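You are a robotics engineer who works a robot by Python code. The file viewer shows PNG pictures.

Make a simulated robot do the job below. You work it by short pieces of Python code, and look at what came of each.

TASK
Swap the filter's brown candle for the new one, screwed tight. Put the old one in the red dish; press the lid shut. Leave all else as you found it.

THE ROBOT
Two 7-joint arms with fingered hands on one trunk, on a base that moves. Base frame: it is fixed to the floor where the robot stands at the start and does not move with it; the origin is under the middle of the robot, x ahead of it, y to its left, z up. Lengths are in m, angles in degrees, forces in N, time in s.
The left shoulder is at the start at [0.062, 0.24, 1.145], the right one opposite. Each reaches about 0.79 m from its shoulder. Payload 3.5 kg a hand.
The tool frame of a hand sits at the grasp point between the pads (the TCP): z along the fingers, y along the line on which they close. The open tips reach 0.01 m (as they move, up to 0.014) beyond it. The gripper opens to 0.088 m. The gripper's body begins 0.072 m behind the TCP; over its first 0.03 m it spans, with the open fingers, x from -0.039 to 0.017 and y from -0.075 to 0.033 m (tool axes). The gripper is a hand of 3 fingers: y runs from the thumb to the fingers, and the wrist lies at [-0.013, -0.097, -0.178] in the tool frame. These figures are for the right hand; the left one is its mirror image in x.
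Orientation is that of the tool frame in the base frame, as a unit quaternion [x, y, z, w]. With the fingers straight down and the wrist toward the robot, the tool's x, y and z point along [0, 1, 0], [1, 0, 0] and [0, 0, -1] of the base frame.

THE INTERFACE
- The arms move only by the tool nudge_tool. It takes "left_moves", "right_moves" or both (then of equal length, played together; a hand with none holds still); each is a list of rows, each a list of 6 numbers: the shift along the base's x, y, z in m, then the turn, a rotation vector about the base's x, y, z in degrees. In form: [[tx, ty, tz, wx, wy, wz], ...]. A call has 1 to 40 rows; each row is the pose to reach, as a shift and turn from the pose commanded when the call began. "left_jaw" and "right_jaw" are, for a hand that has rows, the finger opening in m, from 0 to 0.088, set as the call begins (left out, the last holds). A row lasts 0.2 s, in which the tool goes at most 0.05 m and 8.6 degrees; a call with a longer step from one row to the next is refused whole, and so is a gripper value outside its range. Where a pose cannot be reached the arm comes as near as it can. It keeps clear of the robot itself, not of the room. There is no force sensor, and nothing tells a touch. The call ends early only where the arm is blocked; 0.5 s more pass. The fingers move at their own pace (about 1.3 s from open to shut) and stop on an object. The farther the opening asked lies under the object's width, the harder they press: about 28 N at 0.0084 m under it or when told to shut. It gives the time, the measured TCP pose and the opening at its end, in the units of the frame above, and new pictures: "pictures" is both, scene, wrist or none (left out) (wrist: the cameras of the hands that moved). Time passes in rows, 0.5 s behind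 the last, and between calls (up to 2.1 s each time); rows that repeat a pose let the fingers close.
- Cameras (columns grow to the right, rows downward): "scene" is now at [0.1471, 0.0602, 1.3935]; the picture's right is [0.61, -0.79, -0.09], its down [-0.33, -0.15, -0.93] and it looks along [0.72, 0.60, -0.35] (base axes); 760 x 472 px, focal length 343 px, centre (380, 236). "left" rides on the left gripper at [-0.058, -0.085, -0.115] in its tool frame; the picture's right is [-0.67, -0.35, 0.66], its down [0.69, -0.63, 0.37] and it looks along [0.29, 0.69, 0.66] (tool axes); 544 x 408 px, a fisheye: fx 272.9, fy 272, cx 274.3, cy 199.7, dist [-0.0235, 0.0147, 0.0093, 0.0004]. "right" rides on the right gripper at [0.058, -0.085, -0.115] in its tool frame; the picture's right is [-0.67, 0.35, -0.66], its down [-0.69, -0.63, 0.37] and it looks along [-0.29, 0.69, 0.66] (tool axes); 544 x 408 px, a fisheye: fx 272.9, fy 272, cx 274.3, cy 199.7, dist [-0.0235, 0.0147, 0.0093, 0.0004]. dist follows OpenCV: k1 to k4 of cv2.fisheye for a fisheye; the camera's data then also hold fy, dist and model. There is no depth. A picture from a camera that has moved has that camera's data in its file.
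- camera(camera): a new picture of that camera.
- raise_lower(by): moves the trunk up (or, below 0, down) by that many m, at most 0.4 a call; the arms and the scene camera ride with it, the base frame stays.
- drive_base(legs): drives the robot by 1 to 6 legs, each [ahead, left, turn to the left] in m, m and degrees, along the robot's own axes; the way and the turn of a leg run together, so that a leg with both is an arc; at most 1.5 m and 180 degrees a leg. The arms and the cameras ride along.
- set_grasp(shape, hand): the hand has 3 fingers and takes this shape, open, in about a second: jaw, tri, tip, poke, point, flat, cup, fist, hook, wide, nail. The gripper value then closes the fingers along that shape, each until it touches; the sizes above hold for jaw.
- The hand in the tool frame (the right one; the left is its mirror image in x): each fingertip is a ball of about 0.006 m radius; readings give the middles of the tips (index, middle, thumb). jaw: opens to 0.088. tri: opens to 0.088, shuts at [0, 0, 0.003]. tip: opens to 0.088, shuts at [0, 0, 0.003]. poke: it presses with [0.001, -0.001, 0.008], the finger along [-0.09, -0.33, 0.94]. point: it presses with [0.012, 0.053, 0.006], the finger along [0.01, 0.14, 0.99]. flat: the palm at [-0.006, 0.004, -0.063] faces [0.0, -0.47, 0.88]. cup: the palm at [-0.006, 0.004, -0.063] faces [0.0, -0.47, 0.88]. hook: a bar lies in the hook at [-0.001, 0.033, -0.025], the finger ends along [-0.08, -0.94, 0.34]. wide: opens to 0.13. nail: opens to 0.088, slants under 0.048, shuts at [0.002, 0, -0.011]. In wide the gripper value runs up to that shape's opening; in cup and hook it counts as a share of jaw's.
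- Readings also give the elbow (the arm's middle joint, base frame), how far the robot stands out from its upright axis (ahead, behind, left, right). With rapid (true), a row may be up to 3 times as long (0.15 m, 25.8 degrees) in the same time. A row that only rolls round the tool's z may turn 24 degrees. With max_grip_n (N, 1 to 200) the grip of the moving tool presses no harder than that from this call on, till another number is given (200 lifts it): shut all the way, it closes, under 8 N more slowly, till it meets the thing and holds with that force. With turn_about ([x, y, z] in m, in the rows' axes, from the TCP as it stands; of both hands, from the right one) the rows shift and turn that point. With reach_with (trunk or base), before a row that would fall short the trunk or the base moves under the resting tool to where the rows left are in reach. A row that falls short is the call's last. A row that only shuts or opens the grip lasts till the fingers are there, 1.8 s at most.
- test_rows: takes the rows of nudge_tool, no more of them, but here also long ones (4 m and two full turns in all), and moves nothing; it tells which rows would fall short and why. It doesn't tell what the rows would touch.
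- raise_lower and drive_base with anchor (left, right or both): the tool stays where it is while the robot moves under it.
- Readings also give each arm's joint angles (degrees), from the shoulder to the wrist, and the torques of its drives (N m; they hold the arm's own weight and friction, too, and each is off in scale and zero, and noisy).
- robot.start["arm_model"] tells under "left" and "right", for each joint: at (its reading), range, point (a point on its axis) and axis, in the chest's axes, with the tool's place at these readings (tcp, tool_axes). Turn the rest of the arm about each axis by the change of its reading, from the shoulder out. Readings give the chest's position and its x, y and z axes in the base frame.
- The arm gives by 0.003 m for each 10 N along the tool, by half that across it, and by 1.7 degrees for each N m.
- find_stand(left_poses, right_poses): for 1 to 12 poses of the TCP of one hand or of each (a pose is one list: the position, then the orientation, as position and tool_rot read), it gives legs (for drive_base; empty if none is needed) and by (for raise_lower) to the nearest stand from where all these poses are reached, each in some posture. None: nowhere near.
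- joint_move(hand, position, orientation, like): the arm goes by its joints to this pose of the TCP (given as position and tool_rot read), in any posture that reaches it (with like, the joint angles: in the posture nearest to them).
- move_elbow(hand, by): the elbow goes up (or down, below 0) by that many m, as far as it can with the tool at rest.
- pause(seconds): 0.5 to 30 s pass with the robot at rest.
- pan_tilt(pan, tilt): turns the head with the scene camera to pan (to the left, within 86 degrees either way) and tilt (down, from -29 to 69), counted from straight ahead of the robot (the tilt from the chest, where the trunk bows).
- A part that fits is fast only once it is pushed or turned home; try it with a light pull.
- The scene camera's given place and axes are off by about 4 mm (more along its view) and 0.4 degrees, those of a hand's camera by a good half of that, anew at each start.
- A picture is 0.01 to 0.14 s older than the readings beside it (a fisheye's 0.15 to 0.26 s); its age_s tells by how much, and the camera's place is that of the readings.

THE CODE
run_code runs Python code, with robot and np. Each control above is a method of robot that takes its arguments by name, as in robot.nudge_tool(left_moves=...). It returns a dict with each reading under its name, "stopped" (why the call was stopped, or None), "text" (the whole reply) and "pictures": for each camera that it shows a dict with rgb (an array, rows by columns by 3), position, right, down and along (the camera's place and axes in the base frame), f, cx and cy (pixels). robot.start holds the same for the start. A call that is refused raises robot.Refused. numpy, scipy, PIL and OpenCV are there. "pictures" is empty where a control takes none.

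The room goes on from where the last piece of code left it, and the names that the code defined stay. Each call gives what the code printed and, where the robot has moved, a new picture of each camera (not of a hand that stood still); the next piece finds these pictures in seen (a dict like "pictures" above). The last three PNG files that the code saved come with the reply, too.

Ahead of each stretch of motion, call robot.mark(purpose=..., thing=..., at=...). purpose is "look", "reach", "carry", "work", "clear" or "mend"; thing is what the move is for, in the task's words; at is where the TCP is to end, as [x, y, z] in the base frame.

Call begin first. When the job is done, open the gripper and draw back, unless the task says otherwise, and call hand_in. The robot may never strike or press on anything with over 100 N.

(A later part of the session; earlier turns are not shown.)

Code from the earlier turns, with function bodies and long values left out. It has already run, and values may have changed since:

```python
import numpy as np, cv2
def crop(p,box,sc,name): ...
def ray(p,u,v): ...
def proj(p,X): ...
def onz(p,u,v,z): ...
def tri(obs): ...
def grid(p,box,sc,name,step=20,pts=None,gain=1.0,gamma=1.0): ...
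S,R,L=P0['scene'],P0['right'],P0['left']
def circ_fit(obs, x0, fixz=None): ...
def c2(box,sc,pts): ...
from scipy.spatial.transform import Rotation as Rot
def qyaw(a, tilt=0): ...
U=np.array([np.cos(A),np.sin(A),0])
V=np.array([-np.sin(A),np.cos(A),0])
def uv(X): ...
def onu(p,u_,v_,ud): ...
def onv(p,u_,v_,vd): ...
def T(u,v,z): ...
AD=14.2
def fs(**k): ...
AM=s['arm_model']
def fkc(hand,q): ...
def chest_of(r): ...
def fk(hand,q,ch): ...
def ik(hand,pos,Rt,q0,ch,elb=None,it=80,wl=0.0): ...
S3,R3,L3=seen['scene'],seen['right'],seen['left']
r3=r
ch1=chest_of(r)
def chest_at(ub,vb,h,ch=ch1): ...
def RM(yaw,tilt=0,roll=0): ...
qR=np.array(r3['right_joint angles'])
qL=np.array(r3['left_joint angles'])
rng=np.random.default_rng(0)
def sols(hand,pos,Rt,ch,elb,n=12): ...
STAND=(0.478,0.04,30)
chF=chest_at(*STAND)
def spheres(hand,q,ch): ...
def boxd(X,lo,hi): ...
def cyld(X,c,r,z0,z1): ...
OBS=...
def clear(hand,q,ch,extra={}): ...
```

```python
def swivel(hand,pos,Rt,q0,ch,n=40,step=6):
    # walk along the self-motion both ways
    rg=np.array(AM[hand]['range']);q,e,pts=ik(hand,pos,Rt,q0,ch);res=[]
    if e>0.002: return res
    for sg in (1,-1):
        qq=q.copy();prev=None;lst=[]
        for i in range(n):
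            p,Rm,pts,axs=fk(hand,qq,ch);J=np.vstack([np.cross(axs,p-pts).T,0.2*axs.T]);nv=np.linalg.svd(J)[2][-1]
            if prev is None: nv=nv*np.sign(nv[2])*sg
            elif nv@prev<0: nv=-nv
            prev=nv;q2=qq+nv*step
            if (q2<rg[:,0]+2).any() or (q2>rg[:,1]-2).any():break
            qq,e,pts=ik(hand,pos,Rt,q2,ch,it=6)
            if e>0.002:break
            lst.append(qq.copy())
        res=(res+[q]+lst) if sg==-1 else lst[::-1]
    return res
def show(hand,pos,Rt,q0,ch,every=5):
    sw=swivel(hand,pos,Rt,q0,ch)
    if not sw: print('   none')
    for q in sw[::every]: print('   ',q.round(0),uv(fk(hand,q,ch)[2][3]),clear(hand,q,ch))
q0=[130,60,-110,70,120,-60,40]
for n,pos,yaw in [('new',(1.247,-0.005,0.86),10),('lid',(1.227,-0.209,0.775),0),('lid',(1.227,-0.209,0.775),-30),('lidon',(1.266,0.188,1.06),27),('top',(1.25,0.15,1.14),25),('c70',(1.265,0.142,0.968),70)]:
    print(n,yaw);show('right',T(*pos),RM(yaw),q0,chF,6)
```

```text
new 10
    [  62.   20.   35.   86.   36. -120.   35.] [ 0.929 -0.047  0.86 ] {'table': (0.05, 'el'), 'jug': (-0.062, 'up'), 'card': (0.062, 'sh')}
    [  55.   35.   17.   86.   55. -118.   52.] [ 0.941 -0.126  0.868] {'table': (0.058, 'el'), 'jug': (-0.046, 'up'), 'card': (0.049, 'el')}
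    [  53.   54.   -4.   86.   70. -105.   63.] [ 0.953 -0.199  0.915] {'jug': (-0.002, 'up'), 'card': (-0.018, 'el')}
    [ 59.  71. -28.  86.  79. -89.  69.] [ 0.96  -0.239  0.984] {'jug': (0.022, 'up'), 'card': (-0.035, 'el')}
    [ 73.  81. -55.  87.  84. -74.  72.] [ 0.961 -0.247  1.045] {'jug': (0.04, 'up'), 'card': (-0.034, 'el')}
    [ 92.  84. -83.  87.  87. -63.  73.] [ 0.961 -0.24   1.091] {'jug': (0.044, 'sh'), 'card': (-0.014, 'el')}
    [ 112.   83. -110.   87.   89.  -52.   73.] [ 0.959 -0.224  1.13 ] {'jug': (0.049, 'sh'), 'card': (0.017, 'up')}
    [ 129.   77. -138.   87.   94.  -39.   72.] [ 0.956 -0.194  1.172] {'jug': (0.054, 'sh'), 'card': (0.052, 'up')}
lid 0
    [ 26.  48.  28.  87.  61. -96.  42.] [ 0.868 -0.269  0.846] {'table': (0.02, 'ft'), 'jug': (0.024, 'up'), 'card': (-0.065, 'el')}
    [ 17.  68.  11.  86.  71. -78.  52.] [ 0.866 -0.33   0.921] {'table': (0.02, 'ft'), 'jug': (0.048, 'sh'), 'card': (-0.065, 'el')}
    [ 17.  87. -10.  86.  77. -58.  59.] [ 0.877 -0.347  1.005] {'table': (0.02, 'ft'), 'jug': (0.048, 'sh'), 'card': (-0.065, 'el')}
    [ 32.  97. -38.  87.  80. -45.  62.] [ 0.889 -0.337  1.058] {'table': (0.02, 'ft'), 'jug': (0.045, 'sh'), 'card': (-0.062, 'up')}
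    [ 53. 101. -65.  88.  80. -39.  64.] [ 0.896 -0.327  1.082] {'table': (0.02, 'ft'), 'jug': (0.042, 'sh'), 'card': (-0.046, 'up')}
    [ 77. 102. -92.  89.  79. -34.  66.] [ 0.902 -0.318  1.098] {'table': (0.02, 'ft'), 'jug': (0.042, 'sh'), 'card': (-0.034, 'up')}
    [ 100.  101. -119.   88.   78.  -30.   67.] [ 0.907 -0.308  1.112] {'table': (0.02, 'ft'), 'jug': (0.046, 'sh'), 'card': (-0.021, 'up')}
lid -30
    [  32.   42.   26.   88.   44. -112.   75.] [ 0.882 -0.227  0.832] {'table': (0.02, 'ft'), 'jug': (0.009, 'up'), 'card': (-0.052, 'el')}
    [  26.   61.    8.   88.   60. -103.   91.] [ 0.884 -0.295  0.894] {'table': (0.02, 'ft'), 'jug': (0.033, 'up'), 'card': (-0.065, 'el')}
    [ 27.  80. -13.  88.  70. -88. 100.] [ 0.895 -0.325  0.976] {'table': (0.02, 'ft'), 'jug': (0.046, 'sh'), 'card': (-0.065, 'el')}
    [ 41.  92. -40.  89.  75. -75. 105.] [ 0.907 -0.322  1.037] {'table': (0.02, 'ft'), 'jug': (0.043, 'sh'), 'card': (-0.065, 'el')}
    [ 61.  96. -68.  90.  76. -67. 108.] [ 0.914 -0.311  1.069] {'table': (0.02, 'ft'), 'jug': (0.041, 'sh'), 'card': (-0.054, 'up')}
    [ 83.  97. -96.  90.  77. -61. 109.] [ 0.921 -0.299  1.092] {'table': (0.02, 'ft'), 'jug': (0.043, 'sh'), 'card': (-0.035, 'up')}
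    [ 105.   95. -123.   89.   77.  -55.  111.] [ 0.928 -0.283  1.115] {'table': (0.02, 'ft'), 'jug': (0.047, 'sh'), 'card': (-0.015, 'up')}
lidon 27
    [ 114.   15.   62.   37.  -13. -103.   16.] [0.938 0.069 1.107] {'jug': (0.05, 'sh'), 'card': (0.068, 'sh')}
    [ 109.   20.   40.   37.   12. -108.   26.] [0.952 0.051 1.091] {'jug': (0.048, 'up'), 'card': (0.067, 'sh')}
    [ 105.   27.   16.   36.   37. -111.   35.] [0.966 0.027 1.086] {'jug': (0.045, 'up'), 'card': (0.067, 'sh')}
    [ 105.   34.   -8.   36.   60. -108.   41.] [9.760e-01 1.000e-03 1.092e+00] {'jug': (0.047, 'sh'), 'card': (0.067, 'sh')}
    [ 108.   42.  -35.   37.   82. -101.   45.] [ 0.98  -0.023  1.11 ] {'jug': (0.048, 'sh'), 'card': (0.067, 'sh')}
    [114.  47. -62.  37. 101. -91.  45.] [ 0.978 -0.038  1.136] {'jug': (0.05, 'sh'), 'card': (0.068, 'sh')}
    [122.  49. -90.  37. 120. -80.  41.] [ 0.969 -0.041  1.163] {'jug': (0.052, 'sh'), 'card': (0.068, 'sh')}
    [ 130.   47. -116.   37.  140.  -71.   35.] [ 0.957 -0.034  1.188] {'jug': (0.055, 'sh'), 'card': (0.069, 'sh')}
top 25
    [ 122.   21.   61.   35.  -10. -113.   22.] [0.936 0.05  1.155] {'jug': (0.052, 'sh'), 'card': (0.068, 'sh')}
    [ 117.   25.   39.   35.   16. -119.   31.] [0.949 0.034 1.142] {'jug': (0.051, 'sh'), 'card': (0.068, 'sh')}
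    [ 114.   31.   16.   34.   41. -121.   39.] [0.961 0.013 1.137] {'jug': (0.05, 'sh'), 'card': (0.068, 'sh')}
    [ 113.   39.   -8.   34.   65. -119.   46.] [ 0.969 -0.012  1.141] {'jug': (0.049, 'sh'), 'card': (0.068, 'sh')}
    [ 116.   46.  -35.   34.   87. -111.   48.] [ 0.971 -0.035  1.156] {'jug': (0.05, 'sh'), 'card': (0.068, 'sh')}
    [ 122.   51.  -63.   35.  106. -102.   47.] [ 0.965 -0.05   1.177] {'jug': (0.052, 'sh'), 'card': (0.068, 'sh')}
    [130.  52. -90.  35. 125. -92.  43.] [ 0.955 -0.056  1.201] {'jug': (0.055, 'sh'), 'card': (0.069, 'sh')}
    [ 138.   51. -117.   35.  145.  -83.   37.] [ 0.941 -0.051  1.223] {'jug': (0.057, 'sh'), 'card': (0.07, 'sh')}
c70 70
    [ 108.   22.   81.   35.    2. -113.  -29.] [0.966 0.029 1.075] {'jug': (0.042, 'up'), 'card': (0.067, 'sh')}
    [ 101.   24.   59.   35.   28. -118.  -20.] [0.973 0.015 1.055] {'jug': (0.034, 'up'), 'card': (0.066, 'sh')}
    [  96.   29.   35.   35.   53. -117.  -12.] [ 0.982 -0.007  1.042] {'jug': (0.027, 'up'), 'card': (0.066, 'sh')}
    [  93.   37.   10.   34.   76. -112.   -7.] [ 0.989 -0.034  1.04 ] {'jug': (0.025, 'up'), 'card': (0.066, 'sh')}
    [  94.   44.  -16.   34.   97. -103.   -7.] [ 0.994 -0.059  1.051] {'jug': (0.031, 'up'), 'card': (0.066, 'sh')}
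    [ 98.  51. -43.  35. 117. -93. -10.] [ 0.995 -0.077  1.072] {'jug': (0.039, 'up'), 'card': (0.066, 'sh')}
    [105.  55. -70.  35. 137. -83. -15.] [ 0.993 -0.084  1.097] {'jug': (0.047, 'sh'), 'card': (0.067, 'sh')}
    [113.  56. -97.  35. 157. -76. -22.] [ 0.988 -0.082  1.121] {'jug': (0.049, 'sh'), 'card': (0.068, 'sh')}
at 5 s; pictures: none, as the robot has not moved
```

```python
qRr,e,_=ik('right',T(1.20,0.085,1.11),RM(25),[135,70,-105,70,125,-85,50],chF);print(qRr.round(0),e,clear('right',qRr,chF))
qLr,e,_=ik('left',T(0.99,0.27,1.08),RM(-12,35),[75,-10,3,110,51,-113,33],chF);print(qLr.round(0),e,clear('left',qLr,chF),uv(fk('left',qLr,chF)[2][3]))
for h,qa,qb in (('left',qL,qLr),('right',qR,qRr)):
    for t in np.linspace(0,1,11):
        q=qa+(qb-qa)*t;p=fk(h,q,ch1)[0];print(h,round(t,1),p.round(2),clear(h,q,ch1))
    p,Rm,_,_=fk(h,qb,ch1);print(p.round(4),Rot.from_matrix(Rm).as_quat().round(4))
```

```text
[ 139.   76. -104.   75.  124.  -83.   55.] 1.7788463406660408e-07 {'jug': (0.058, 'sh'), 'card': (0.067, 'up')}
[  77.  -11.    3.  111.   53. -118.   36.] 1.0785317368916287e-07 {'wallL': (0.069, 'sh')} [0.724 0.31  0.898]
left 0.0 [0.42 0.37 0.92] {'wallL': (-0.013, 'el')}
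left 0.1 [0.48 0.45 0.95] {'wallL': (0.019, 'el')}
left 0.2 [0.51 0.5  1.03] {'wallL': (0.054, 'el')}
left 0.3 [0.51 0.51 1.12] {'wallL': (0.056, 'tt')}
left 0.4 [0.49 0.46 1.2 ] {}
left 0.5 [0.48 0.36 1.27] {}
left 0.6 [0.47 0.24 1.29] {}
left 0.7 [0.49 0.1  1.27] {}
left 0.8 [ 0.51 -0.    1.22] {}
left 0.9 [ 0.54 -0.06  1.14] {}
left 1.0 [ 0.56 -0.06  1.08] {}
[ 0.5604 -0.0578  1.08  ] [0.8713 0.3879 0.1223 0.2747]
right 0.0 [ 0.48 -0.01  1.04] {}
right 0.1 [0.46 0.03 1.04] {}
right 0.2 [0.46 0.07 1.09] {}
right 0.3 [0.48 0.09 1.16] {}
right 0.4 [0.55 0.08 1.23] {}
right 0.5 [0.62 0.02 1.29] {}
right 0.6 [ 0.69 -0.08  1.3 ] {}
right 0.7 [ 0.73 -0.17  1.27] {}
right 0.8 [ 0.73 -0.26  1.21] {}
right 0.9 [ 0.7  -0.3   1.15] {}
right 1.0 [ 0.65 -0.32  1.11] {}
[ 0.6498 -0.323   1.11  ] [0.7373 0.6756 0.     0.    ]
at 5 s; pictures: none, as the robot has not moved
```

```python
def brief(r):
    print('t',r['clock'],'stopped',r['stopped'])
    for h in ('left','right'):
        Rm=Rot.from_quat(r[h+'_tool_rot']).as_matrix()
        yaw=np.degrees(np.arctan2(Rm[:,1]@V,Rm[:,1]@U))
        print(h,'uv',np.round([np.dot(r[h+'_position'],U),np.dot(r[h+'_position'],V),r[h+'_position'][2]],4),'yaw',round(yaw,1),'z',uv(Rm[:,2]),'open',r[h+'_opening'],'q',r[h+'_joint angles'],'el',uv(r[h+'_elbow']),'tq',r[h+'_joint torques'])
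        print('    clear',clear(h,r[h+'_joint angles'],chest_of(r)))
    b=r['robot x, y, heading'];print('base',uv([b[0],b[1],0]),round(b[2]-AD,1),'chest',r['chest position'],r['stands out'])
p,Rm,_,_=fk('right',qRr,ch1)
robot.mark(purpose='reach',thing='brown candle in the filter',at=p.round(3).tolist())
try:
    r=robot.joint_move(hand='right',position=p.tolist(),orientation=Rot.from_matrix(Rm).as_quat().tolist(),like=qRr.tolist());brief(r)
except robot.Refused as e: print('refused',e)
```

```text
t 9.5 stopped None
left uv [0.5016 0.255  0.9129] yaw -14.2 z [-0.01   0.001 -1.   ] open 0.0877 q [28.8, 48.9, 33.1, 136.5, 163.6, 164.3, 129.0] el [0.304 0.398 0.852] tq [5.48, 7.8, 2.69, 0.96, -0.12, -0.15, -0.01]
    clear {'wallL': (-0.014, 'el')}
right uv [ 0.5507 -0.4721  1.1103] yaw -19.3 z [-0.003  0.001 -1.   ] open 0.0874 q [138.2, 76.1, -101.8, 75.0, 123.4, -84.9, 56.3] el [ 0.174 -0.479  1.212] tq [13.31, 0.03, 8.17, -3.37, -0.28, -0.04, -0.03]
    clear {}
base [ 0.002 -0.002  0.   ] -14.1 chest [0.0586, -0.0, 1.0398] [0.713, 0.246, 0.54, 0.497]
at 10 s; pictures: scene, right
```

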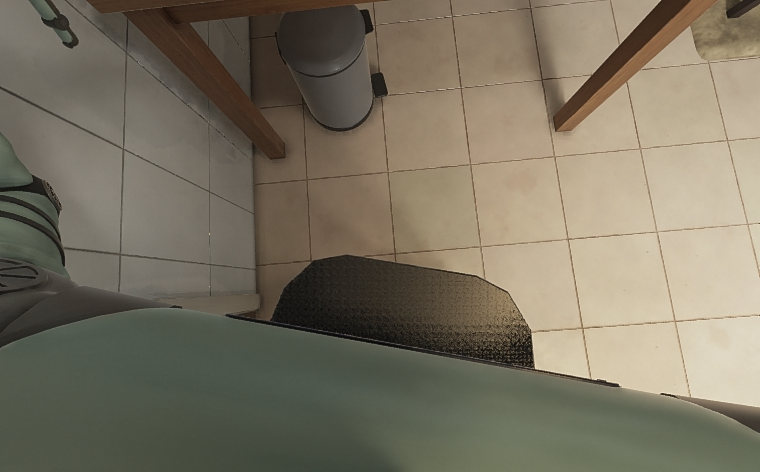

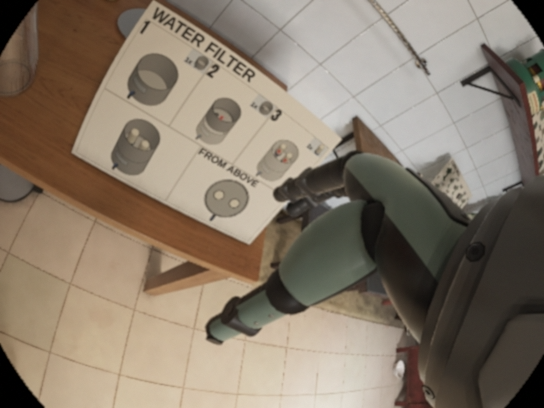

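```python
from scipy.spatial.transform import Slerp
R4=seen['right']
cmd={}
def sync(r,hands=('left','right')):
    for h in hands: cmd[h]=(np.array(r[h+'_position'],float),Rot.from_quat(r[h+'_tool_rot']).as_matrix())
sync(r);last=r
def path(hand,wps,dl=0.035,da=7.5,start=None):
    p0,R0=start or cmd[hand];out=[]
    for w in wps:
        p1=np.array(w[0],float);R1=R0 if w[1] is None else w[1]
        d=w[2] if len(w)>2 else dl; a_=w[3] if len(w)>3 else da
        rv=Rot.from_matrix(R1@R0.T).as_rotvec()
        n=max(1,int(np.ceil(max(np.linalg.norm(p1-p0)/d,np.degrees(np.linalg.norm(rv))/a_)-1e-6)))
        for i in range(1,n+1): out.append((p0+(p1-p0)*i/n,Rot.from_rotvec(rv*i/n).as_matrix()@R0))
        p0,R0=p1,R1
    return out
def rows(hand,pth):
    p0,R0=cmd[hand]
    return [np.r_[p-p0,np.degrees(Rot.from_matrix(Rm@R0.T).as_rotvec())].round(5).tolist() for p,Rm in pth]
def _args(paths):
    n=max(len(p) for p in paths.values())
    return {h+'_moves':rows(h,p+[p[-1]]*(n-len(p))) for h,p in paths.items()}
def test(**paths):
    t=robot.test_rows(**_args(paths));print('TEST',{h:len(p) for h,p in paths.items()},' | '.join(l for l in t['text'].split('\n') if 'fingertips' not in l));return t
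def go(left=None,right=None,quiet=False,**kw):
    global last
    paths={h:p for h,p in (('left',left),('right',right)) if p}
    r=robot.nudge_tool(**_args(paths),**kw);last=r
    for h,p in paths.items(): cmd[h]=p[-1]
    if r['stopped']:
        print('STOPPED',r['stopped']);sync(r,paths.keys())
    if not quiet: brief(r)
    return r
def simpath(hand,pth,r=None,extra={},every=1):
    r=r or last;q=np.array(r[hand+'_joint angles']);ch=chest_of(r)
    for i,(p,Rm) in enumerate(pth):
        q,e,pts=ik(hand,p,Rm,q,ch,it=25)
        if i%every==0 or i==len(pth)-1: print(i,q.round(0),round(e,3),'el',uv(pts[3]),clear(hand,q,ch,extra))
pL,RL,_,_=fk('left',qLr,ch1)
pth=path('left',[(pL,RL)],dl=0.04)
t=test(left=pth);print(t.keys());simpath('left',pth)
```

```text
TEST {'left': 12} every row is in reach
dict_keys(['stopped', 'text', 'every row is in reach', 'left fingertips at the last pose, as now bent (base frame)', 'pictures'])
0 [ 34.  47.  28. 138. 162. 162. 132.] 0.017 el [0.328 0.382 0.851] {'wallL': (0.005, 'el')}
1 [ 40.  46.  23. 139. 162. 162. 135.] 0.012 el [0.351 0.363 0.856] {'wallL': (0.024, 'el')}
2 [ 46.  43.  17. 140. 162. 162. 138.] 0.001 el [0.374 0.339 0.861] {'wallL': (0.048, 'el')}
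3 [ 52.  40.  12. 140. 160. 161. 140.] 0.0 el [0.393 0.311 0.865] {'wallL': (0.076, 'el')}
4 [ 57.  36.   8. 138. 158. 159. 141.] 0.0 el [0.409 0.279 0.869] {}
5 [ 61.  31.   4. 137. 156. 156. 142.] 0.0 el [0.419 0.244 0.872] {}
6 [ 65.  25.   1. 134. 155. 152. 142.] 0.0 el [0.424 0.206 0.874] {}
7 [ 68.  18.  -1. 131. 154. 147. 142.] 0.0 el [0.423 0.168 0.876] {}
8 [ 70.  11.  -2. 127. 153. 141. 142.] 0.0 el [0.417 0.13  0.878] {}
9 [ 72.   5.  -2. 122. 154. 134. 141.] 0.0 el [0.407 0.094 0.882] {}
10 [ 75.  -1.  -1. 117. 155. 126. 141.] 0.0 el [0.394 0.062 0.888] {}
11 [ 77.  -7.   0. 111. 157. 117. 140.] 0.0 el [0.381 0.034 0.897] {}
at 10 s; pictures: scene
```

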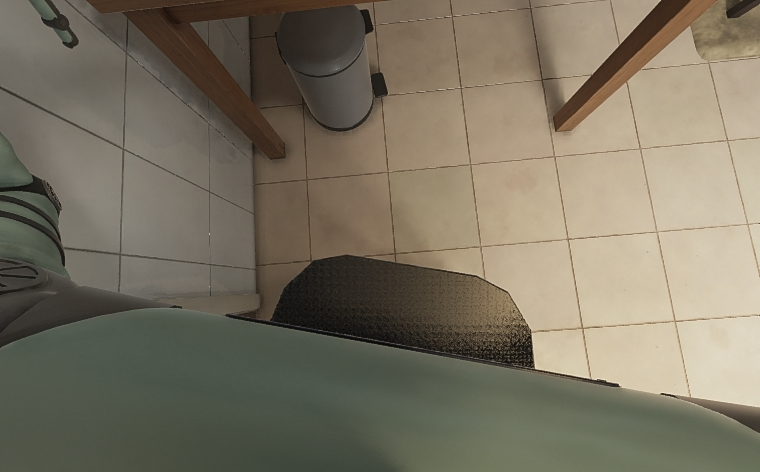

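```python
p0,R0=cmd['left']
w1=(p0+[0.05,-0.09,0.03],Rot.from_euler('z',-6,degrees=True).as_matrix()@Rot.from_euler('y',-16,degrees=True).as_matrix()@R0)
pth=path('left',[w1,(pL,RL)],dl=0.04)
test(left=pth)
robot.mark(purpose='reach',thing='rim of the filter, to steady it',at=pL.round(3).tolist())
r=go(left=pth)
```

```text
TEST {'left': 13} every row is in reach
t 13.3 stopped None
left uv [ 0.5273 -0.1916  1.0822] yaw -56.2 z [ 0.315 -0.476 -0.821] open 0.0877 q [78.0, -1.7, -3.5, 111.9, 161.9, 116.1, 146.9] el [0.397 0.053 0.905] tq [12.6, 0.88, 1.35, 1.86, 0.05, -0.38, -0.01]
    clear {}
right uv [ 0.5499 -0.4737  1.1096] yaw -19.3 z [-0.004  0.003 -1.   ] open 0.0874 q [138.3, 76.0, -101.8, 75.1, 123.4, -84.9, 56.5] el [ 0.174 -0.483  1.211] tq [13.11, -0.6, 7.55, -3.15, -0.4, 0.02, -0.03]
    clear {}
base [ 0.002 -0.002  0.   ] -14.1 chest [0.058, -0.0012, 1.0399] [0.714, 0.246, 0.312, 0.498]
at 13 s; pictures: scene, left
```

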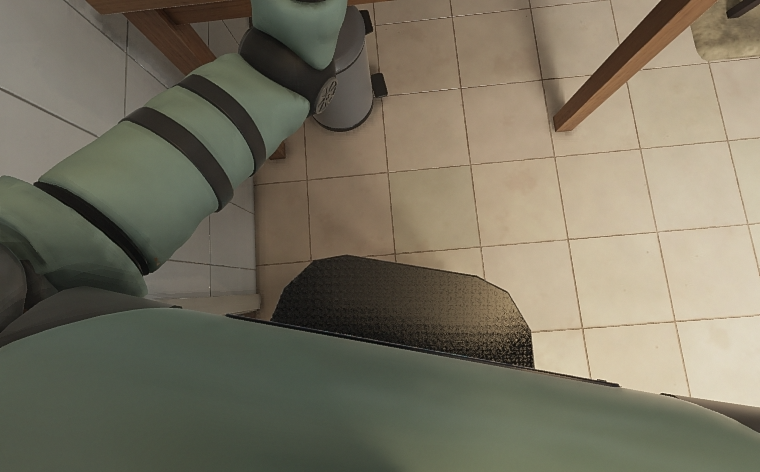

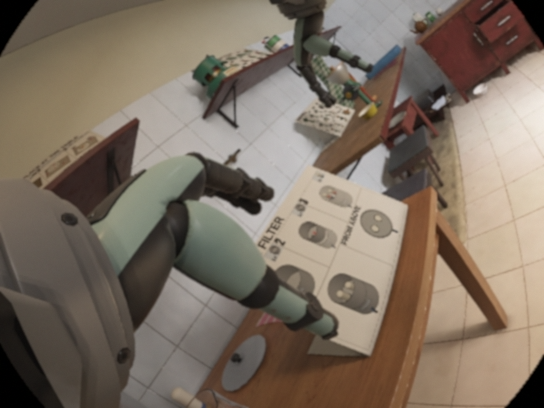

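```python
L4=seen['left']
def fromF(pos,Rm,chF_=None):
    c=chF_ or chF;Mx=ch1[1]@c[1].T
    return (ch1[0]+Mx@(pos-c[0]),Mx@Rm)
for yaw,tilt,pt in [(-20,30,(1.18,0.245,1.0)),(-10,30,(1.18,0.245,1.0)),(-30,30,(1.18,0.245,1.0)),(-15,22,(1.175,0.235,1.0))]:
    pth=path('left',[fromF(T(pt[0]-0.02,pt[1],1.05),RM(yaw,tilt)),fromF(T(*pt),RM(yaw,tilt))])
    print(yaw,tilt);test(left=pth);simpath('left',pth,every=20)
for yaw in (-30,65,75,85):
    pth=path('right',[fromF(T(1.265,0.142,1.05),RM(25)),fromF(T(1.265,0.142,0.968),RM(25)),fromF(T(1.265,0.142,0.968),RM(yaw))])
    print(yaw);test(right=pth)
```

```text
-20 30
TEST {'left': 7} left hand would fall short: row 4, 5, 6, 7 (row 4: the arm would meet the robot's body; short by 0.032 m and 2.0 degrees; another posture of the arm reaches the last pose; with reach_with the robot looks for a place from which the rows are in reach)
0 [ 79.  -8.   2. 102. 162. 109. 142.] 0.0 el [0.381 0.026 0.907] {}
6 [103. -21.  45.  47. 162.  70. 123.] 0.0 el [ 0.356 -0.041  1.003] {'card': (0.068, 'ft')}
-10 30
TEST {'left': 7} left hand would fall short: row 5, 6, 7 (row 5: the arm would meet the robot's body; short by 0.016 m and 0.0 degrees; another posture of the arm reaches the last pose; with reach_with the robot looks for a place from which the rows are in reach)
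0 [ 79.  -6.  -1. 103. 162. 109. 146.] 0.0 el [0.387 0.034 0.907] {}
6 [ 96. -19.  24.  52. 162.  67. 145.] 0.0 el [ 0.358 -0.033  0.978] {'card': (0.062, 'ft')}
-30 30
TEST {'left': 7} left hand would fall short: row 3, 4, 5, 6, 7 (row 3: the arm would meet the robot's body; short by 0.023 m and 2.0 degrees; another posture of the arm reaches the last pose; with reach_with the robot looks for a place from which the rows are in reach)
0 [ 80. -10.   4. 102. 162. 110. 137.] 0.0 el [0.375 0.019 0.908] {}
6 [110. -16.  61.  35. 162.  73. 107.] 0.0 el [ 0.374 -0.03   1.037] {'card': (0.07, 'fl')}
-15 22
TEST {'left': 7} left hand would fall short: row 5, 6, 7 (row 5: the arm would meet the robot's body; short by 0.025 m and 2.0 degrees; another posture of the arm reaches the last pose; with reach_with the robot looks for a place from which the rows are in reach)
0 [ 80.  -6.  -1. 102. 162. 111. 145.] 0.0 el [0.389 0.032 0.912] {}
6 [104. -16.  28.  41. 162.  74. 140.] 0.0 el [ 0.369 -0.033  1.017] {'card': (0.074, 'ft')}
-30
TEST {'right': 15} every row is in reach
65
TEST {'right': 13} every row is in reach
75
TEST {'right': 14} every row is in reach
85
TEST {'right': 16} right hand would fall short: row 16 (row 16: the arm is stretched; short by 0.001 m and 6.0 degrees; the last pose is in reach with the trunk moved by -0.05 m; with reach_with the robot looks for a place from which the rows are in reach)
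at 13 s; pictures: scene
```

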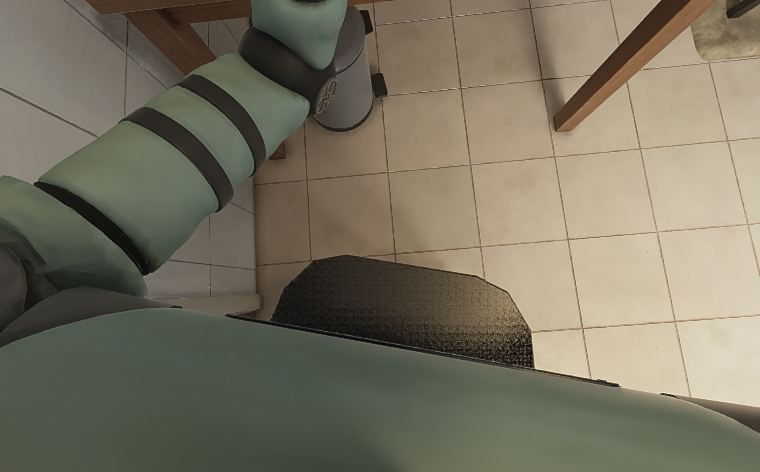

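```python
qL2,e,_=ik('left',pL,RL,[77,-2,-3,111,57,-112,44],ch1);print(qL2.round(0),clear('left',qL2,chF))
robot.mark(purpose='reach',thing='rim of the filter, to steady it',at=pL.round(3).tolist())
try:
    r=robot.joint_move(hand='left',position=pL.tolist(),orientation=Rot.from_matrix(RL).as_quat().tolist(),like=qL2.tolist());brief(r);last=r;sync(r,['left'])
    for yaw,tilt,pt in [(-20,30,(1.18,0.245,1.0)),(-30,30,(1.18,0.245,1.0)),(-15,22,(1.175,0.235,1.0))]:
        pth=path('left',[fromF(T(pt[0]-0.02,pt[1],1.05),RM(yaw,tilt)),fromF(T(*pt),RM(yaw,tilt))])
        print(yaw,tilt);test(left=pth);simpath('left',pth,every=20)
    print(clear('left',r['left_joint angles'],chF))
except robot.Refused as e: print('refused',e)
```

```text
[  77.   -2.   -4.  111.   58. -114.   43.] {'wallL': (0.029, 'el')}
t 17.3 stopped None
left uv [ 0.528  -0.1936  1.0801] yaw -56.4 z [ 0.318 -0.474 -0.821] open 0.0878 q [110.8, 53.6, -64.2, 113.5, 64.7, -59.8, 79.1] el [0.459 0.248 1.126] tq [13.09, 2.31, 6.03, -1.74, -0.32, 0.12, 0.02]
    clear {}
right uv [ 0.5502 -0.4735  1.1097] yaw -19.3 z [-0.004  0.003 -1.   ] open 0.0874 q [137.9, 76.0, -101.9, 75.1, 123.3, -84.5, 56.4] el [ 0.176 -0.482  1.214] tq [13.26, -0.24, 8.07, -3.32, -0.36, -0.14, 0.01]
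    clear {}
base [ 0.002 -0.002  0.   ] -14.1 chest [0.0587, -0.0011, 1.042] [0.714, 0.246, 0.413, 0.498]
-20 30
TEST {'left': 7} every row is in reach
0 [111.  49. -66. 104.  65. -54.  72.] 0.0 el [0.466 0.221 1.119] {}
6 [111.  18. -68.  47.  93. -34.  14.] 0.0 el [0.446 0.067 1.075] {'card': (0.068, 'ft')}
-30 30
TEST {'left': 7} every row is in reach
0 [110.  49. -66. 104.  67. -51.  68.] 0.0 el [0.466 0.224 1.119] {}
6 [109.  14. -58.  35. 115. -42. -17.] 0.0 el [0.438 0.05  1.064] {'card': (0.07, 'fl')}
-15 22
TEST {'left': 7} every row is in reach
0 [112.  48. -66. 104.  68. -56.  72.] 0.0 el [0.465 0.217 1.125] {}
6 [115.  14. -69.  42.  93. -46.  25.] 0.0 el [0.432 0.043 1.091] {'card': (0.074, 'ft')}
{'wallL': (-0.152, 'el'), 'switch': (0.079, 'up')}
at 17 s; pictures: scene
```

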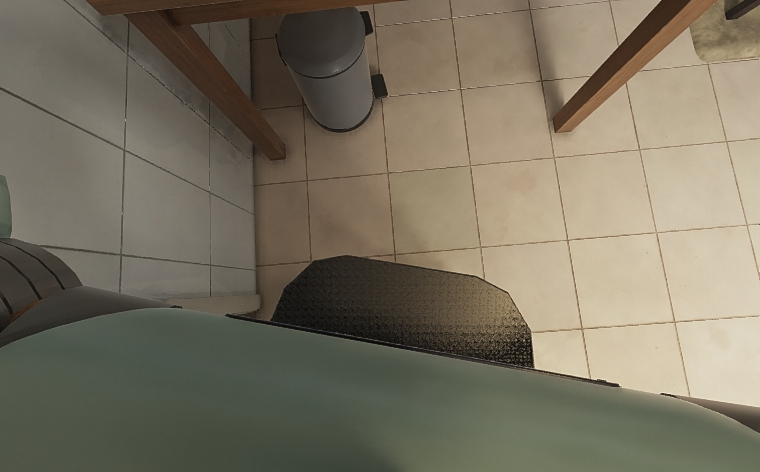

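```python
robot.mark(purpose='reach',thing='rim of the filter, to steady it',at=pL.round(3).tolist())
r=robot.move_elbow(hand='left',by=-0.235);brief(r);last=r;sync(r,['left'])
print(clear('left',r['left_joint angles'],chF),uv(fk('left',r['left_joint angles'],chF)[2][3]))
for yaw,tilt,pt in [(-20,30,(1.18,0.245,1.0)),(-30,30,(1.18,0.245,1.0)),(-15,22,(1.175,0.235,1.0))]:
    pth=path('left',[fromF(T(pt[0]-0.02,pt[1],1.05),RM(yaw,tilt)),fromF(T(*pt),RM(yaw,tilt))])
    print(yaw,tilt);test(left=pth);simpath('left',pth,every=20)
```

```text
t 19.1 stopped None
left uv [ 0.5301 -0.1933  1.0801] yaw -56.4 z [ 0.32  -0.477 -0.819] open 0.0878 q [77.5, -5.4, -1.1, 111.7, 57.1, -117.1, 41.0] el [0.388 0.041 0.9  ] tq [12.64, 0.49, 0.38, 2.52, -0.01, 0.51, 0.04]
    clear {}
right uv [ 0.55   -0.4737  1.1097] yaw -19.3 z [-0.004  0.003 -1.   ] open 0.0874 q [138.3, 76.0, -101.8, 75.0, 123.4, -84.9, 56.5] el [ 0.176 -0.482  1.21 ] tq [12.7, 0.18, 8.02, -3.14, -0.39, -0.03, -0.09]
    clear {}
base [ 0.002 -0.002  0.   ] -14.1 chest [0.0585, -0.0016, 1.041] [0.714, 0.246, 0.314, 0.498]
{'wallL': (0.048, 'el')} [0.724 0.339 0.902]
-20 30
TEST {'left': 7} every row is in reach
0 [  79.   -4.   -2.  103.   54. -107.   34.] 0.0 el [0.392 0.04  0.909] {}
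6 [ 96.  -4.  -3.  47.  51. -63.   1.] 0.0 el [0.405 0.011 0.991] {'card': (0.068, 'ft')}
-30 30
TEST {'left': 7} every row is in reach
0 [  79.   -4.   -1.  102.   57. -107.   33.] 0.0 el [0.394 0.041 0.909] {}
6 [101.  -3.   4.  35.  64. -65. -18.] 0.0 el [0.41  0.009 1.019] {'card': (0.07, 'fl')}
-15 22
TEST {'left': 7} every row is in reach
0 [  80.   -5.   -2.  102.   54. -110.   37.] 0.0 el [0.392 0.036 0.913] {}
6 [101.  -5.  -5.  42.  46. -70.  13.] 0.0 el [ 0.4   -0.002  1.017] {'card': (0.074, 'ft')}
at 19 s; pictures: scene
```

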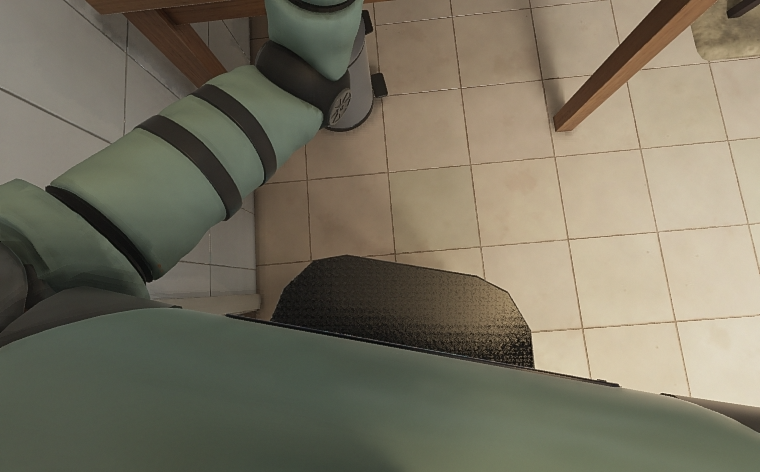

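```python
robot.mark(purpose='reach',thing='brown candle in the filter',at=T(1.05,0.075,1.11).round(3).tolist())
r=robot.drive_base(legs=[[0.34,-0.016,44.1]]);brief(r)
r=robot.pan_tilt(pan=-26,tilt=22);last=r;sync(r)
```

```text
t 21.9 stopped None
left uv [0.8433 0.2569 1.0794] yaw -12.2 z [ 0.558 -0.121 -0.821] open 0.0878 q [77.6, -5.4, -1.1, 111.8, 57.2, -117.5, 41.4] el [0.577 0.325 0.901] tq [13.14, -0.56, 0.45, 2.3, 0.05, 0.37, 0.06]
    clear {'wallL': (0.062, 'el')}
right uv [1.0531 0.0703 1.1106] yaw 24.7 z [-0.004 -0.002 -1.   ] open 0.0874 q [138.2, 76.0, -101.8, 75.0, 123.4, -84.9, 56.4] el [ 0.791 -0.196  1.21 ] tq [13.67, 0.2, 7.91, -3.25, -0.43, -0.18, 0.02]
    clear {'card': (0.074, 'up')}
base [0.328 0.028 0.   ] 29.4 chest [0.3529, 0.1483, 1.04] [0.715, 0.261, 0.314, 0.498]
at 23 s; pictures: scene, right, left
```

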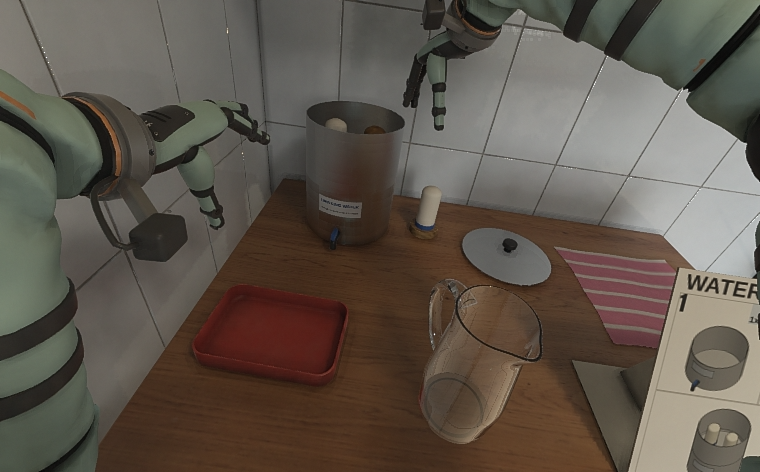

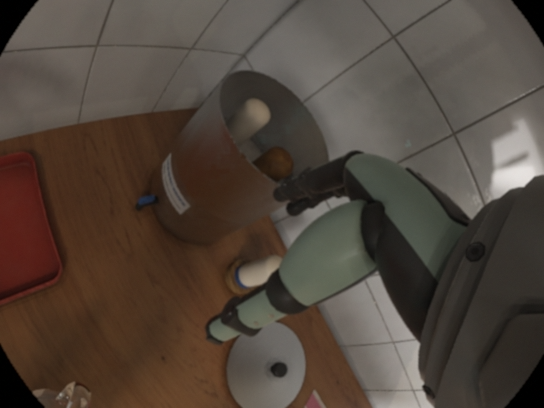

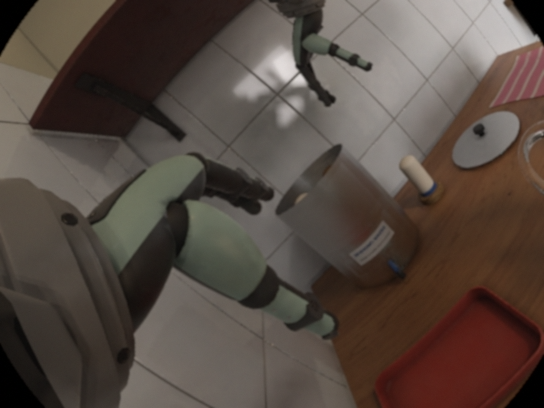

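```python
def snap(*cams): return [robot.camera(camera=c)['pictures'][c] for c in cams]
S5,R5,L5=snap('scene','right','left')
grid(S5,(290,90,570,300),4.5,'a.png',gamma=.8,step=10)
grid(R5,(130,60,340,320),4.5,'b.png',gamma=.7,step=10)
grid(L5,(265,100,535,300),4.5,'c.png',gamma=.7,step=10)
```

```text
at 23 s; pictures: a.png, b.png, c.png
```

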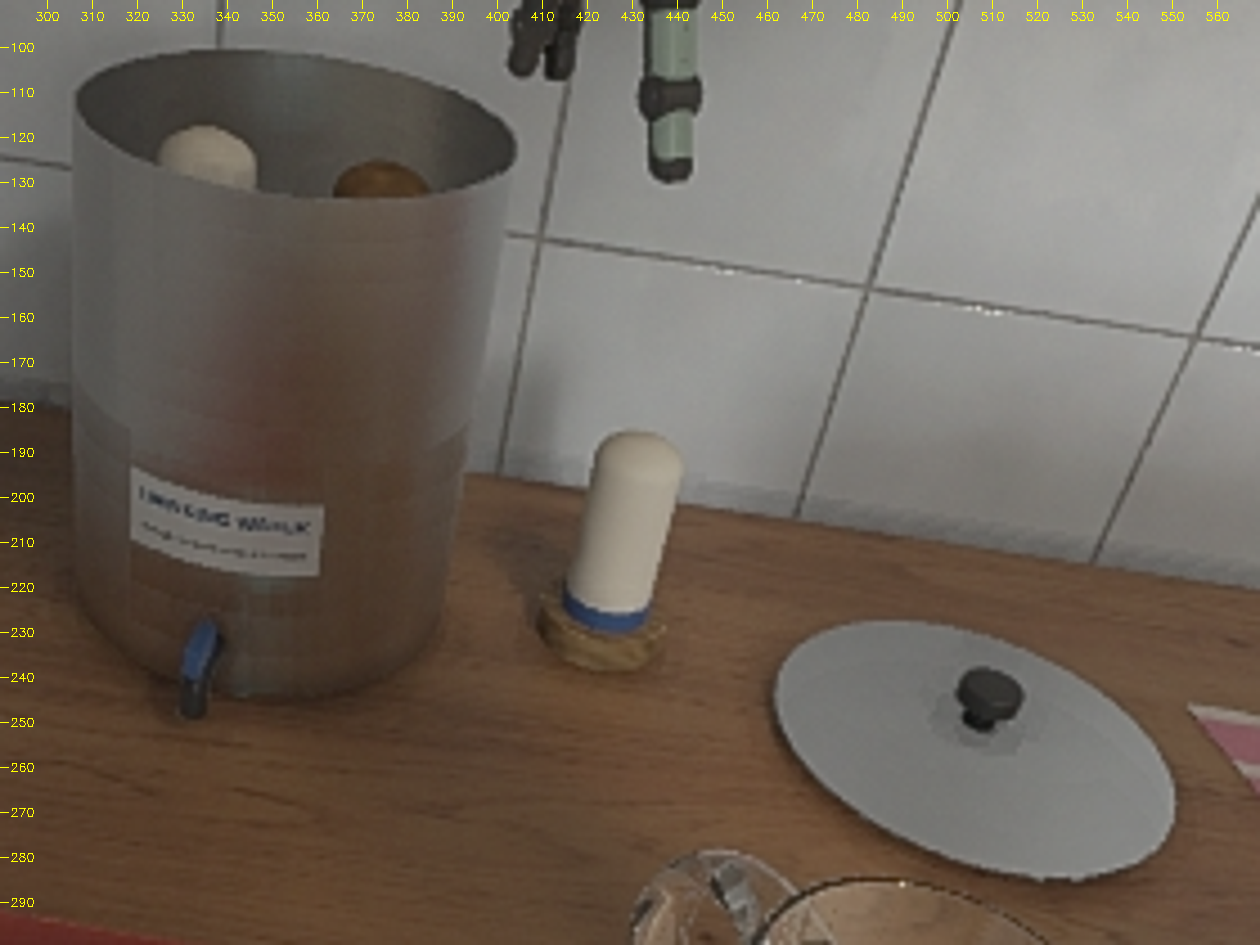

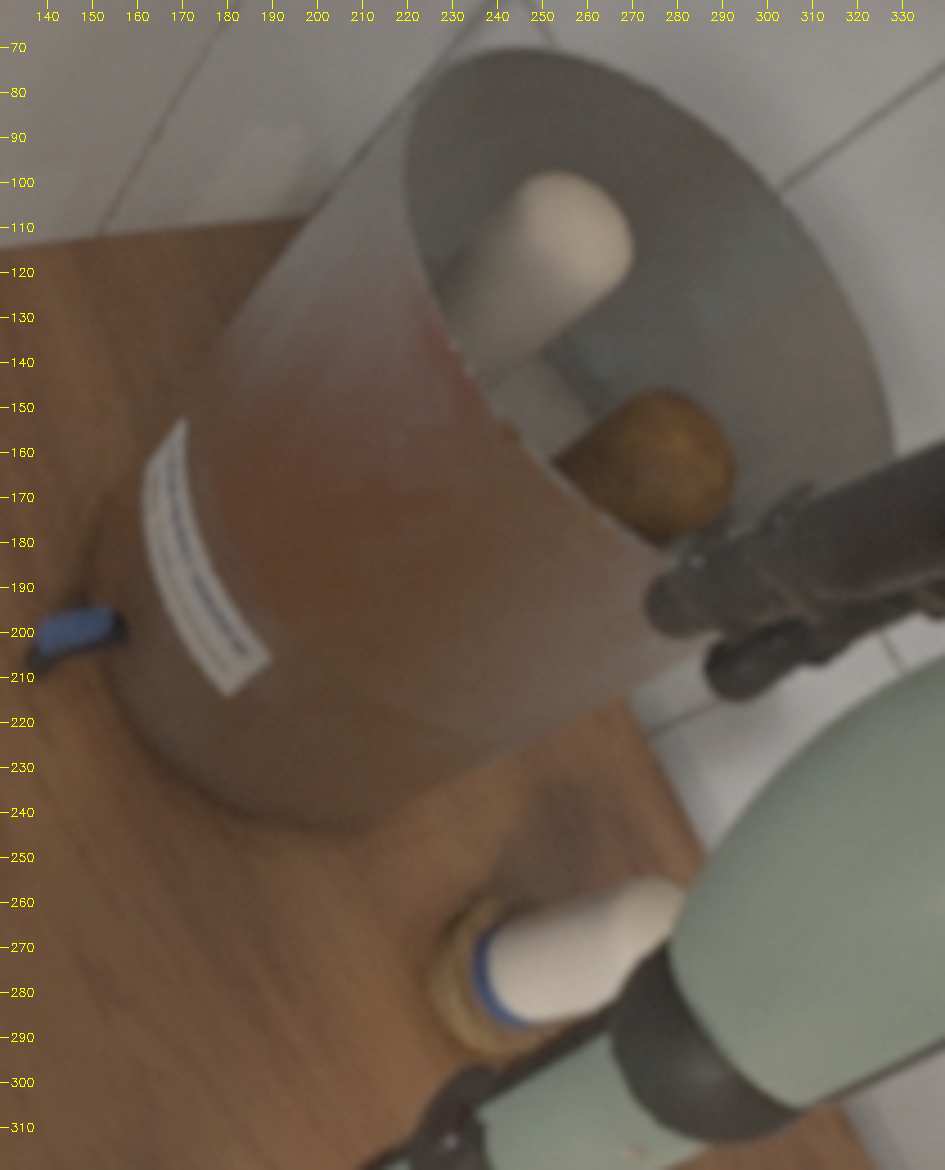

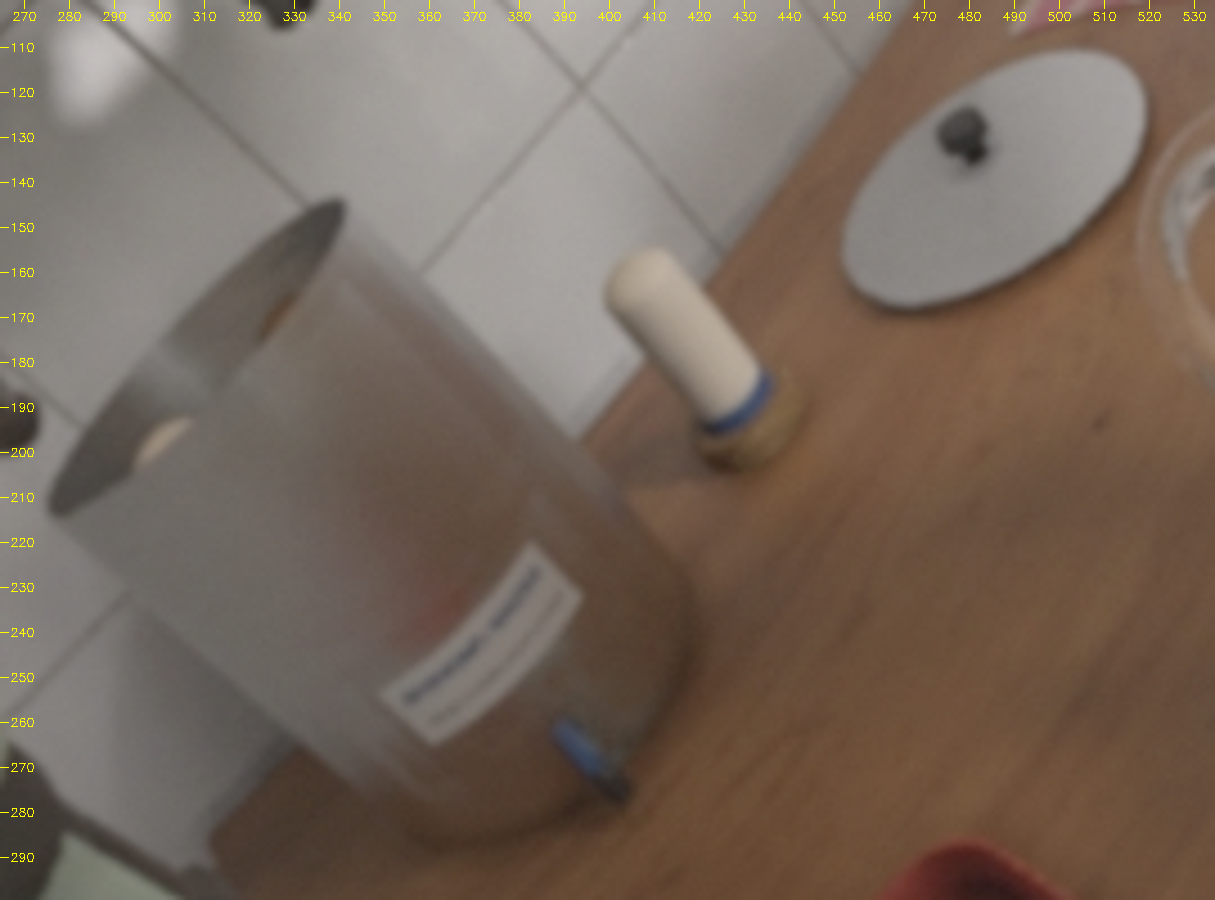

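```python
def uv4(X): X=np.array(X); return np.array([X@U,X@V,X[2]]).round(4)
cS=lambda p:c2((290,90),4.5,p);cR=lambda p:c2((130,60),4.5,p);cL=lambda p:c2((265,100),4.5,p)
rimS5=cS([(76,100),(130,60),(230,49),(350,62),(460,102),(517,150),(480,180),(350,198),(260,193),(150,165)])
rimR5=cR([(405,170),(430,85),(520,47),(640,77),(770,185),(860,330),(895,440),(432,300),(500,420),(600,515)])
rimL5=cL([(48,508),(100,420),(200,305),(290,222),(343,201),(320,265),(262,345),(130,472)])
f=circ_fit([(S5,rimS5),(R5,rimR5),(L5,rimL5)],[1.18,.49,1.01,.1]);print('rim',f,uv4(f[0][:3]))
f=circ_fit([(R5,rimR5),(L5,rimL5)],[1.18,.49,1.01,.1]);print('rim hands',f,uv4(f[0][:3]))
def t_(*o):
    X,e=tri([(p,*q) for p,q in o]);return uv4(X),e
print('brown dome',t_((S5,cS([(381,205)])[0]),(R5,cR([(660,462)])[0])))
print('white dome',t_((S5,cS([(209,170)])[0]),(R5,cR([(570,240)])[0])))
print('new dome',t_((S5,cS([(637,472)])[0]),(L5,cL([(650,291)])[0])))
print('knob',t_((S5,cS([(991,692)])[0]),(L5,cL([(962,130)])[0]),(R5,(279.5,370))))
print('tap',t_((S5,cS([(200,650)])[0]),(L5,cL([(578,748)])[0]),(R5,cR([(75,628)])[0])))
print('label TR',t_((S5,cS([(323,506)])[0]),(L5,cL([(530,541)])[0]),(R5,cR([(272,658)])[0])))
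lidS=cS([(775,690),(810,637),(890,620),(1000,640),(1130,722),(1175,800),(1140,862),(1050,880),(920,855),(820,780)])
lidL=cL([(842,250),(880,170),(970,90),(1075,50),(1147,100),(1110,195),(1020,270),(910,307)])
f=circ_fit([(S5,lidS),(L5,lidL)],[1.24,.1,.755,.1]);print('lid',f,uv4(f[0][:3]))
grid(S5,(180,270,560,460),3.3,'a.png',gamma=.8,step=10)
grid(R5,(200,300,330,408),7,'b.png',gamma=.8,step=10)
```

```text
rim (array([1.1842, 0.4955, 1.0171, 0.1033]), np.float64(3.29)) [1.2696 0.1899 1.0171]
rim hands (array([1.1805, 0.4946, 1.0207, 0.1022]), np.float64(1.18)) [1.2658 0.1899 1.0207]
brown dome (array([1.2693, 0.1468, 0.978 ]), [0.0022, 0.0022])
white dome (array([1.2807, 0.2329, 0.9795]), [0.0034, 0.0034])
new dome (array([ 1.2709, -0.0052,  0.8572]), [0.003, 0.003])
knob (array([ 1.2112, -0.2058,  0.7915]), [0.0022, 0.003, 0.0026])
tap (array([1.1406, 0.203 , 0.796 ]), [0.0039, 0.0035, 0.001])
label TR (array([1.1723, 0.1522, 0.868 ]), [0.0034, 0.0037, 0.0005])
lid (array([1.2234, 0.0988, 0.7603, 0.1065]), np.float64(1.75)) [ 1.2103 -0.2043  0.7603]
at 23 s; pictures: a.png, b.png
```

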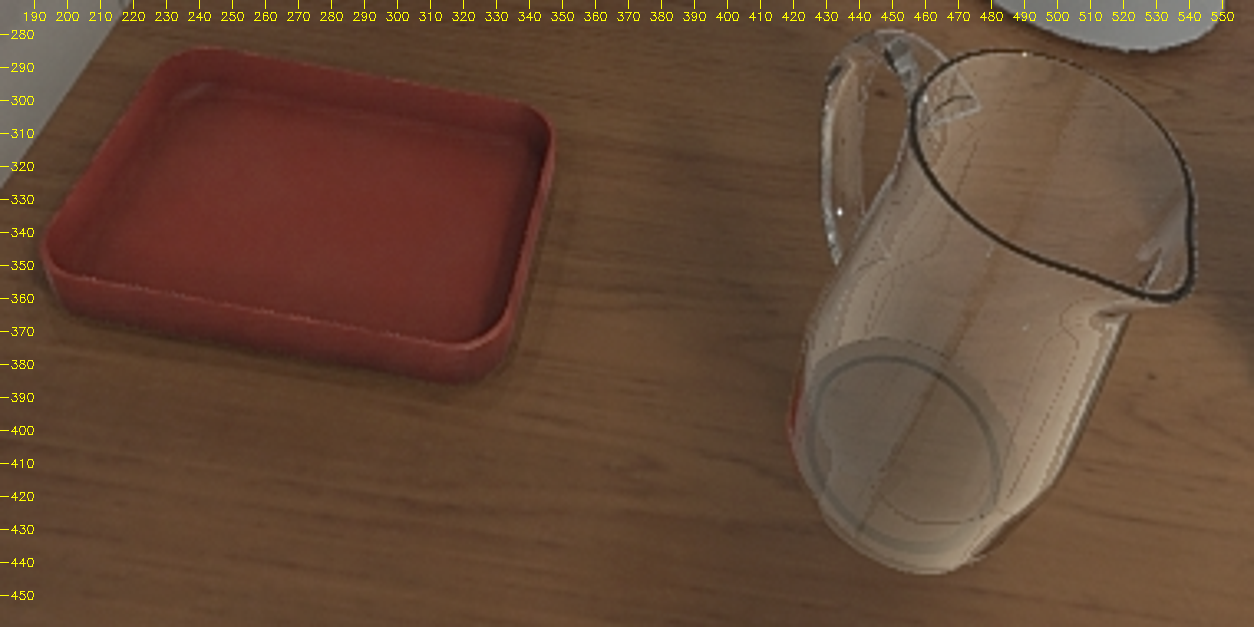

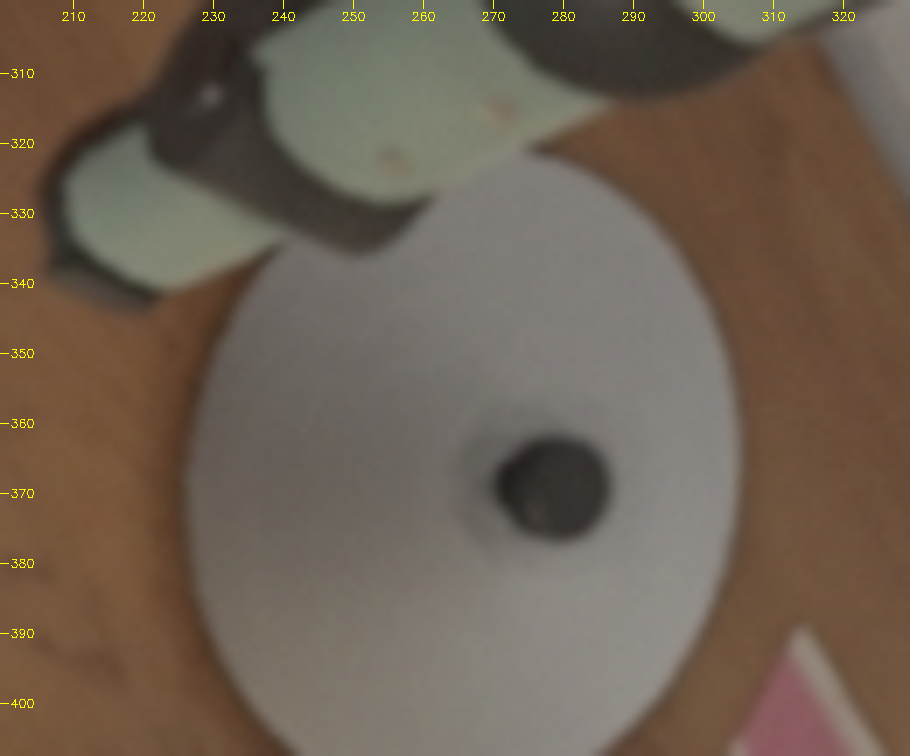

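```python
print('spout',t_((S5,(537,359)),(R,(208.5,101)),(R3,(247,60)),(S,(580,341))))
print('card TL',t_((S5,(679,268)),(R,(316,112.5)),(R3,(357.5,86)),(R4,(154,1))))
print('card FL',t_((R,(228.3,211)),(R3,(255,192)),(R4,(73,151)),(L,(428,20.5))))
print('card BL',t_((S5,(572,361)),(R,(247,155.5)),(R3,(271.5,135.5)),(L,(369,18.5))))
for z in (0.95,0.96): print([uv(onz(S5,*p_,z)).tolist() for p_ in [(456,305),(490,285),(541,330),(485,343),(445,279),(430,295)]])
for z in (0.77,0.78): print('dish',[uv(onz(S5,*p_,z)).tolist() for p_ in [(194,345),(232,285),(345,303),(328,373),(270,366),(290,292),(210,316),(341,338)]])
print('dish corner',t_((S5,(344,305)),(R5,(61,268)),(L5,(480,287.5))))
```

```text
spout (array([ 0.7697, -0.0771,  0.9565]), [0.0009, 0.0018, 0.0031, 0.0024])
card TL (array([ 0.8937, -0.272 ,  1.012 ]), [0.004, 0.0007, 0.0055, 0.0012])
card FL (array([ 0.7466, -0.2719,  0.7467]), [0.0037, 0.001, 0.0014, 0.0014])
card BL (array([ 0.9316, -0.2684,  0.7517]), [0.0002, 0.0006, 0.0006, 0.0002])
[[0.834, 0.001, 0.95], [0.878, -0.048, 0.95], [0.815, -0.096, 0.95], [0.785, -0.026, 0.95], [0.877, 0.011, 0.95], [0.844, 0.032, 0.95]]
[[0.825, 0.004, 0.96], [0.867, -0.043, 0.96], [0.806, -0.09, 0.96], [0.777, -0.022, 0.96], [0.866, 0.014, 0.96], [0.834, 0.034, 0.96]]
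dish [[0.845, 0.357, 0.77], [0.974, 0.355, 0.77], [0.971, 0.146, 0.77], [0.831, 0.148, 0.77], [0.829, 0.235, 0.77], [0.978, 0.249, 0.77], [0.901, 0.36, 0.77], [0.896, 0.14, 0.77]]
dish [[0.838, 0.352, 0.78], [0.966, 0.35, 0.78], [0.963, 0.145, 0.78], [0.825, 0.148, 0.78], [0.823, 0.232, 0.78], [0.969, 0.246, 0.78], [0.893, 0.355, 0.78], [0.888, 0.139, 0.78]]
dish corner (array([0.9575, 0.1481, 0.7785]), [0.0022, 0.0058, 0.0048])
at 23 s; pictures: none, as the robot has not moved
```

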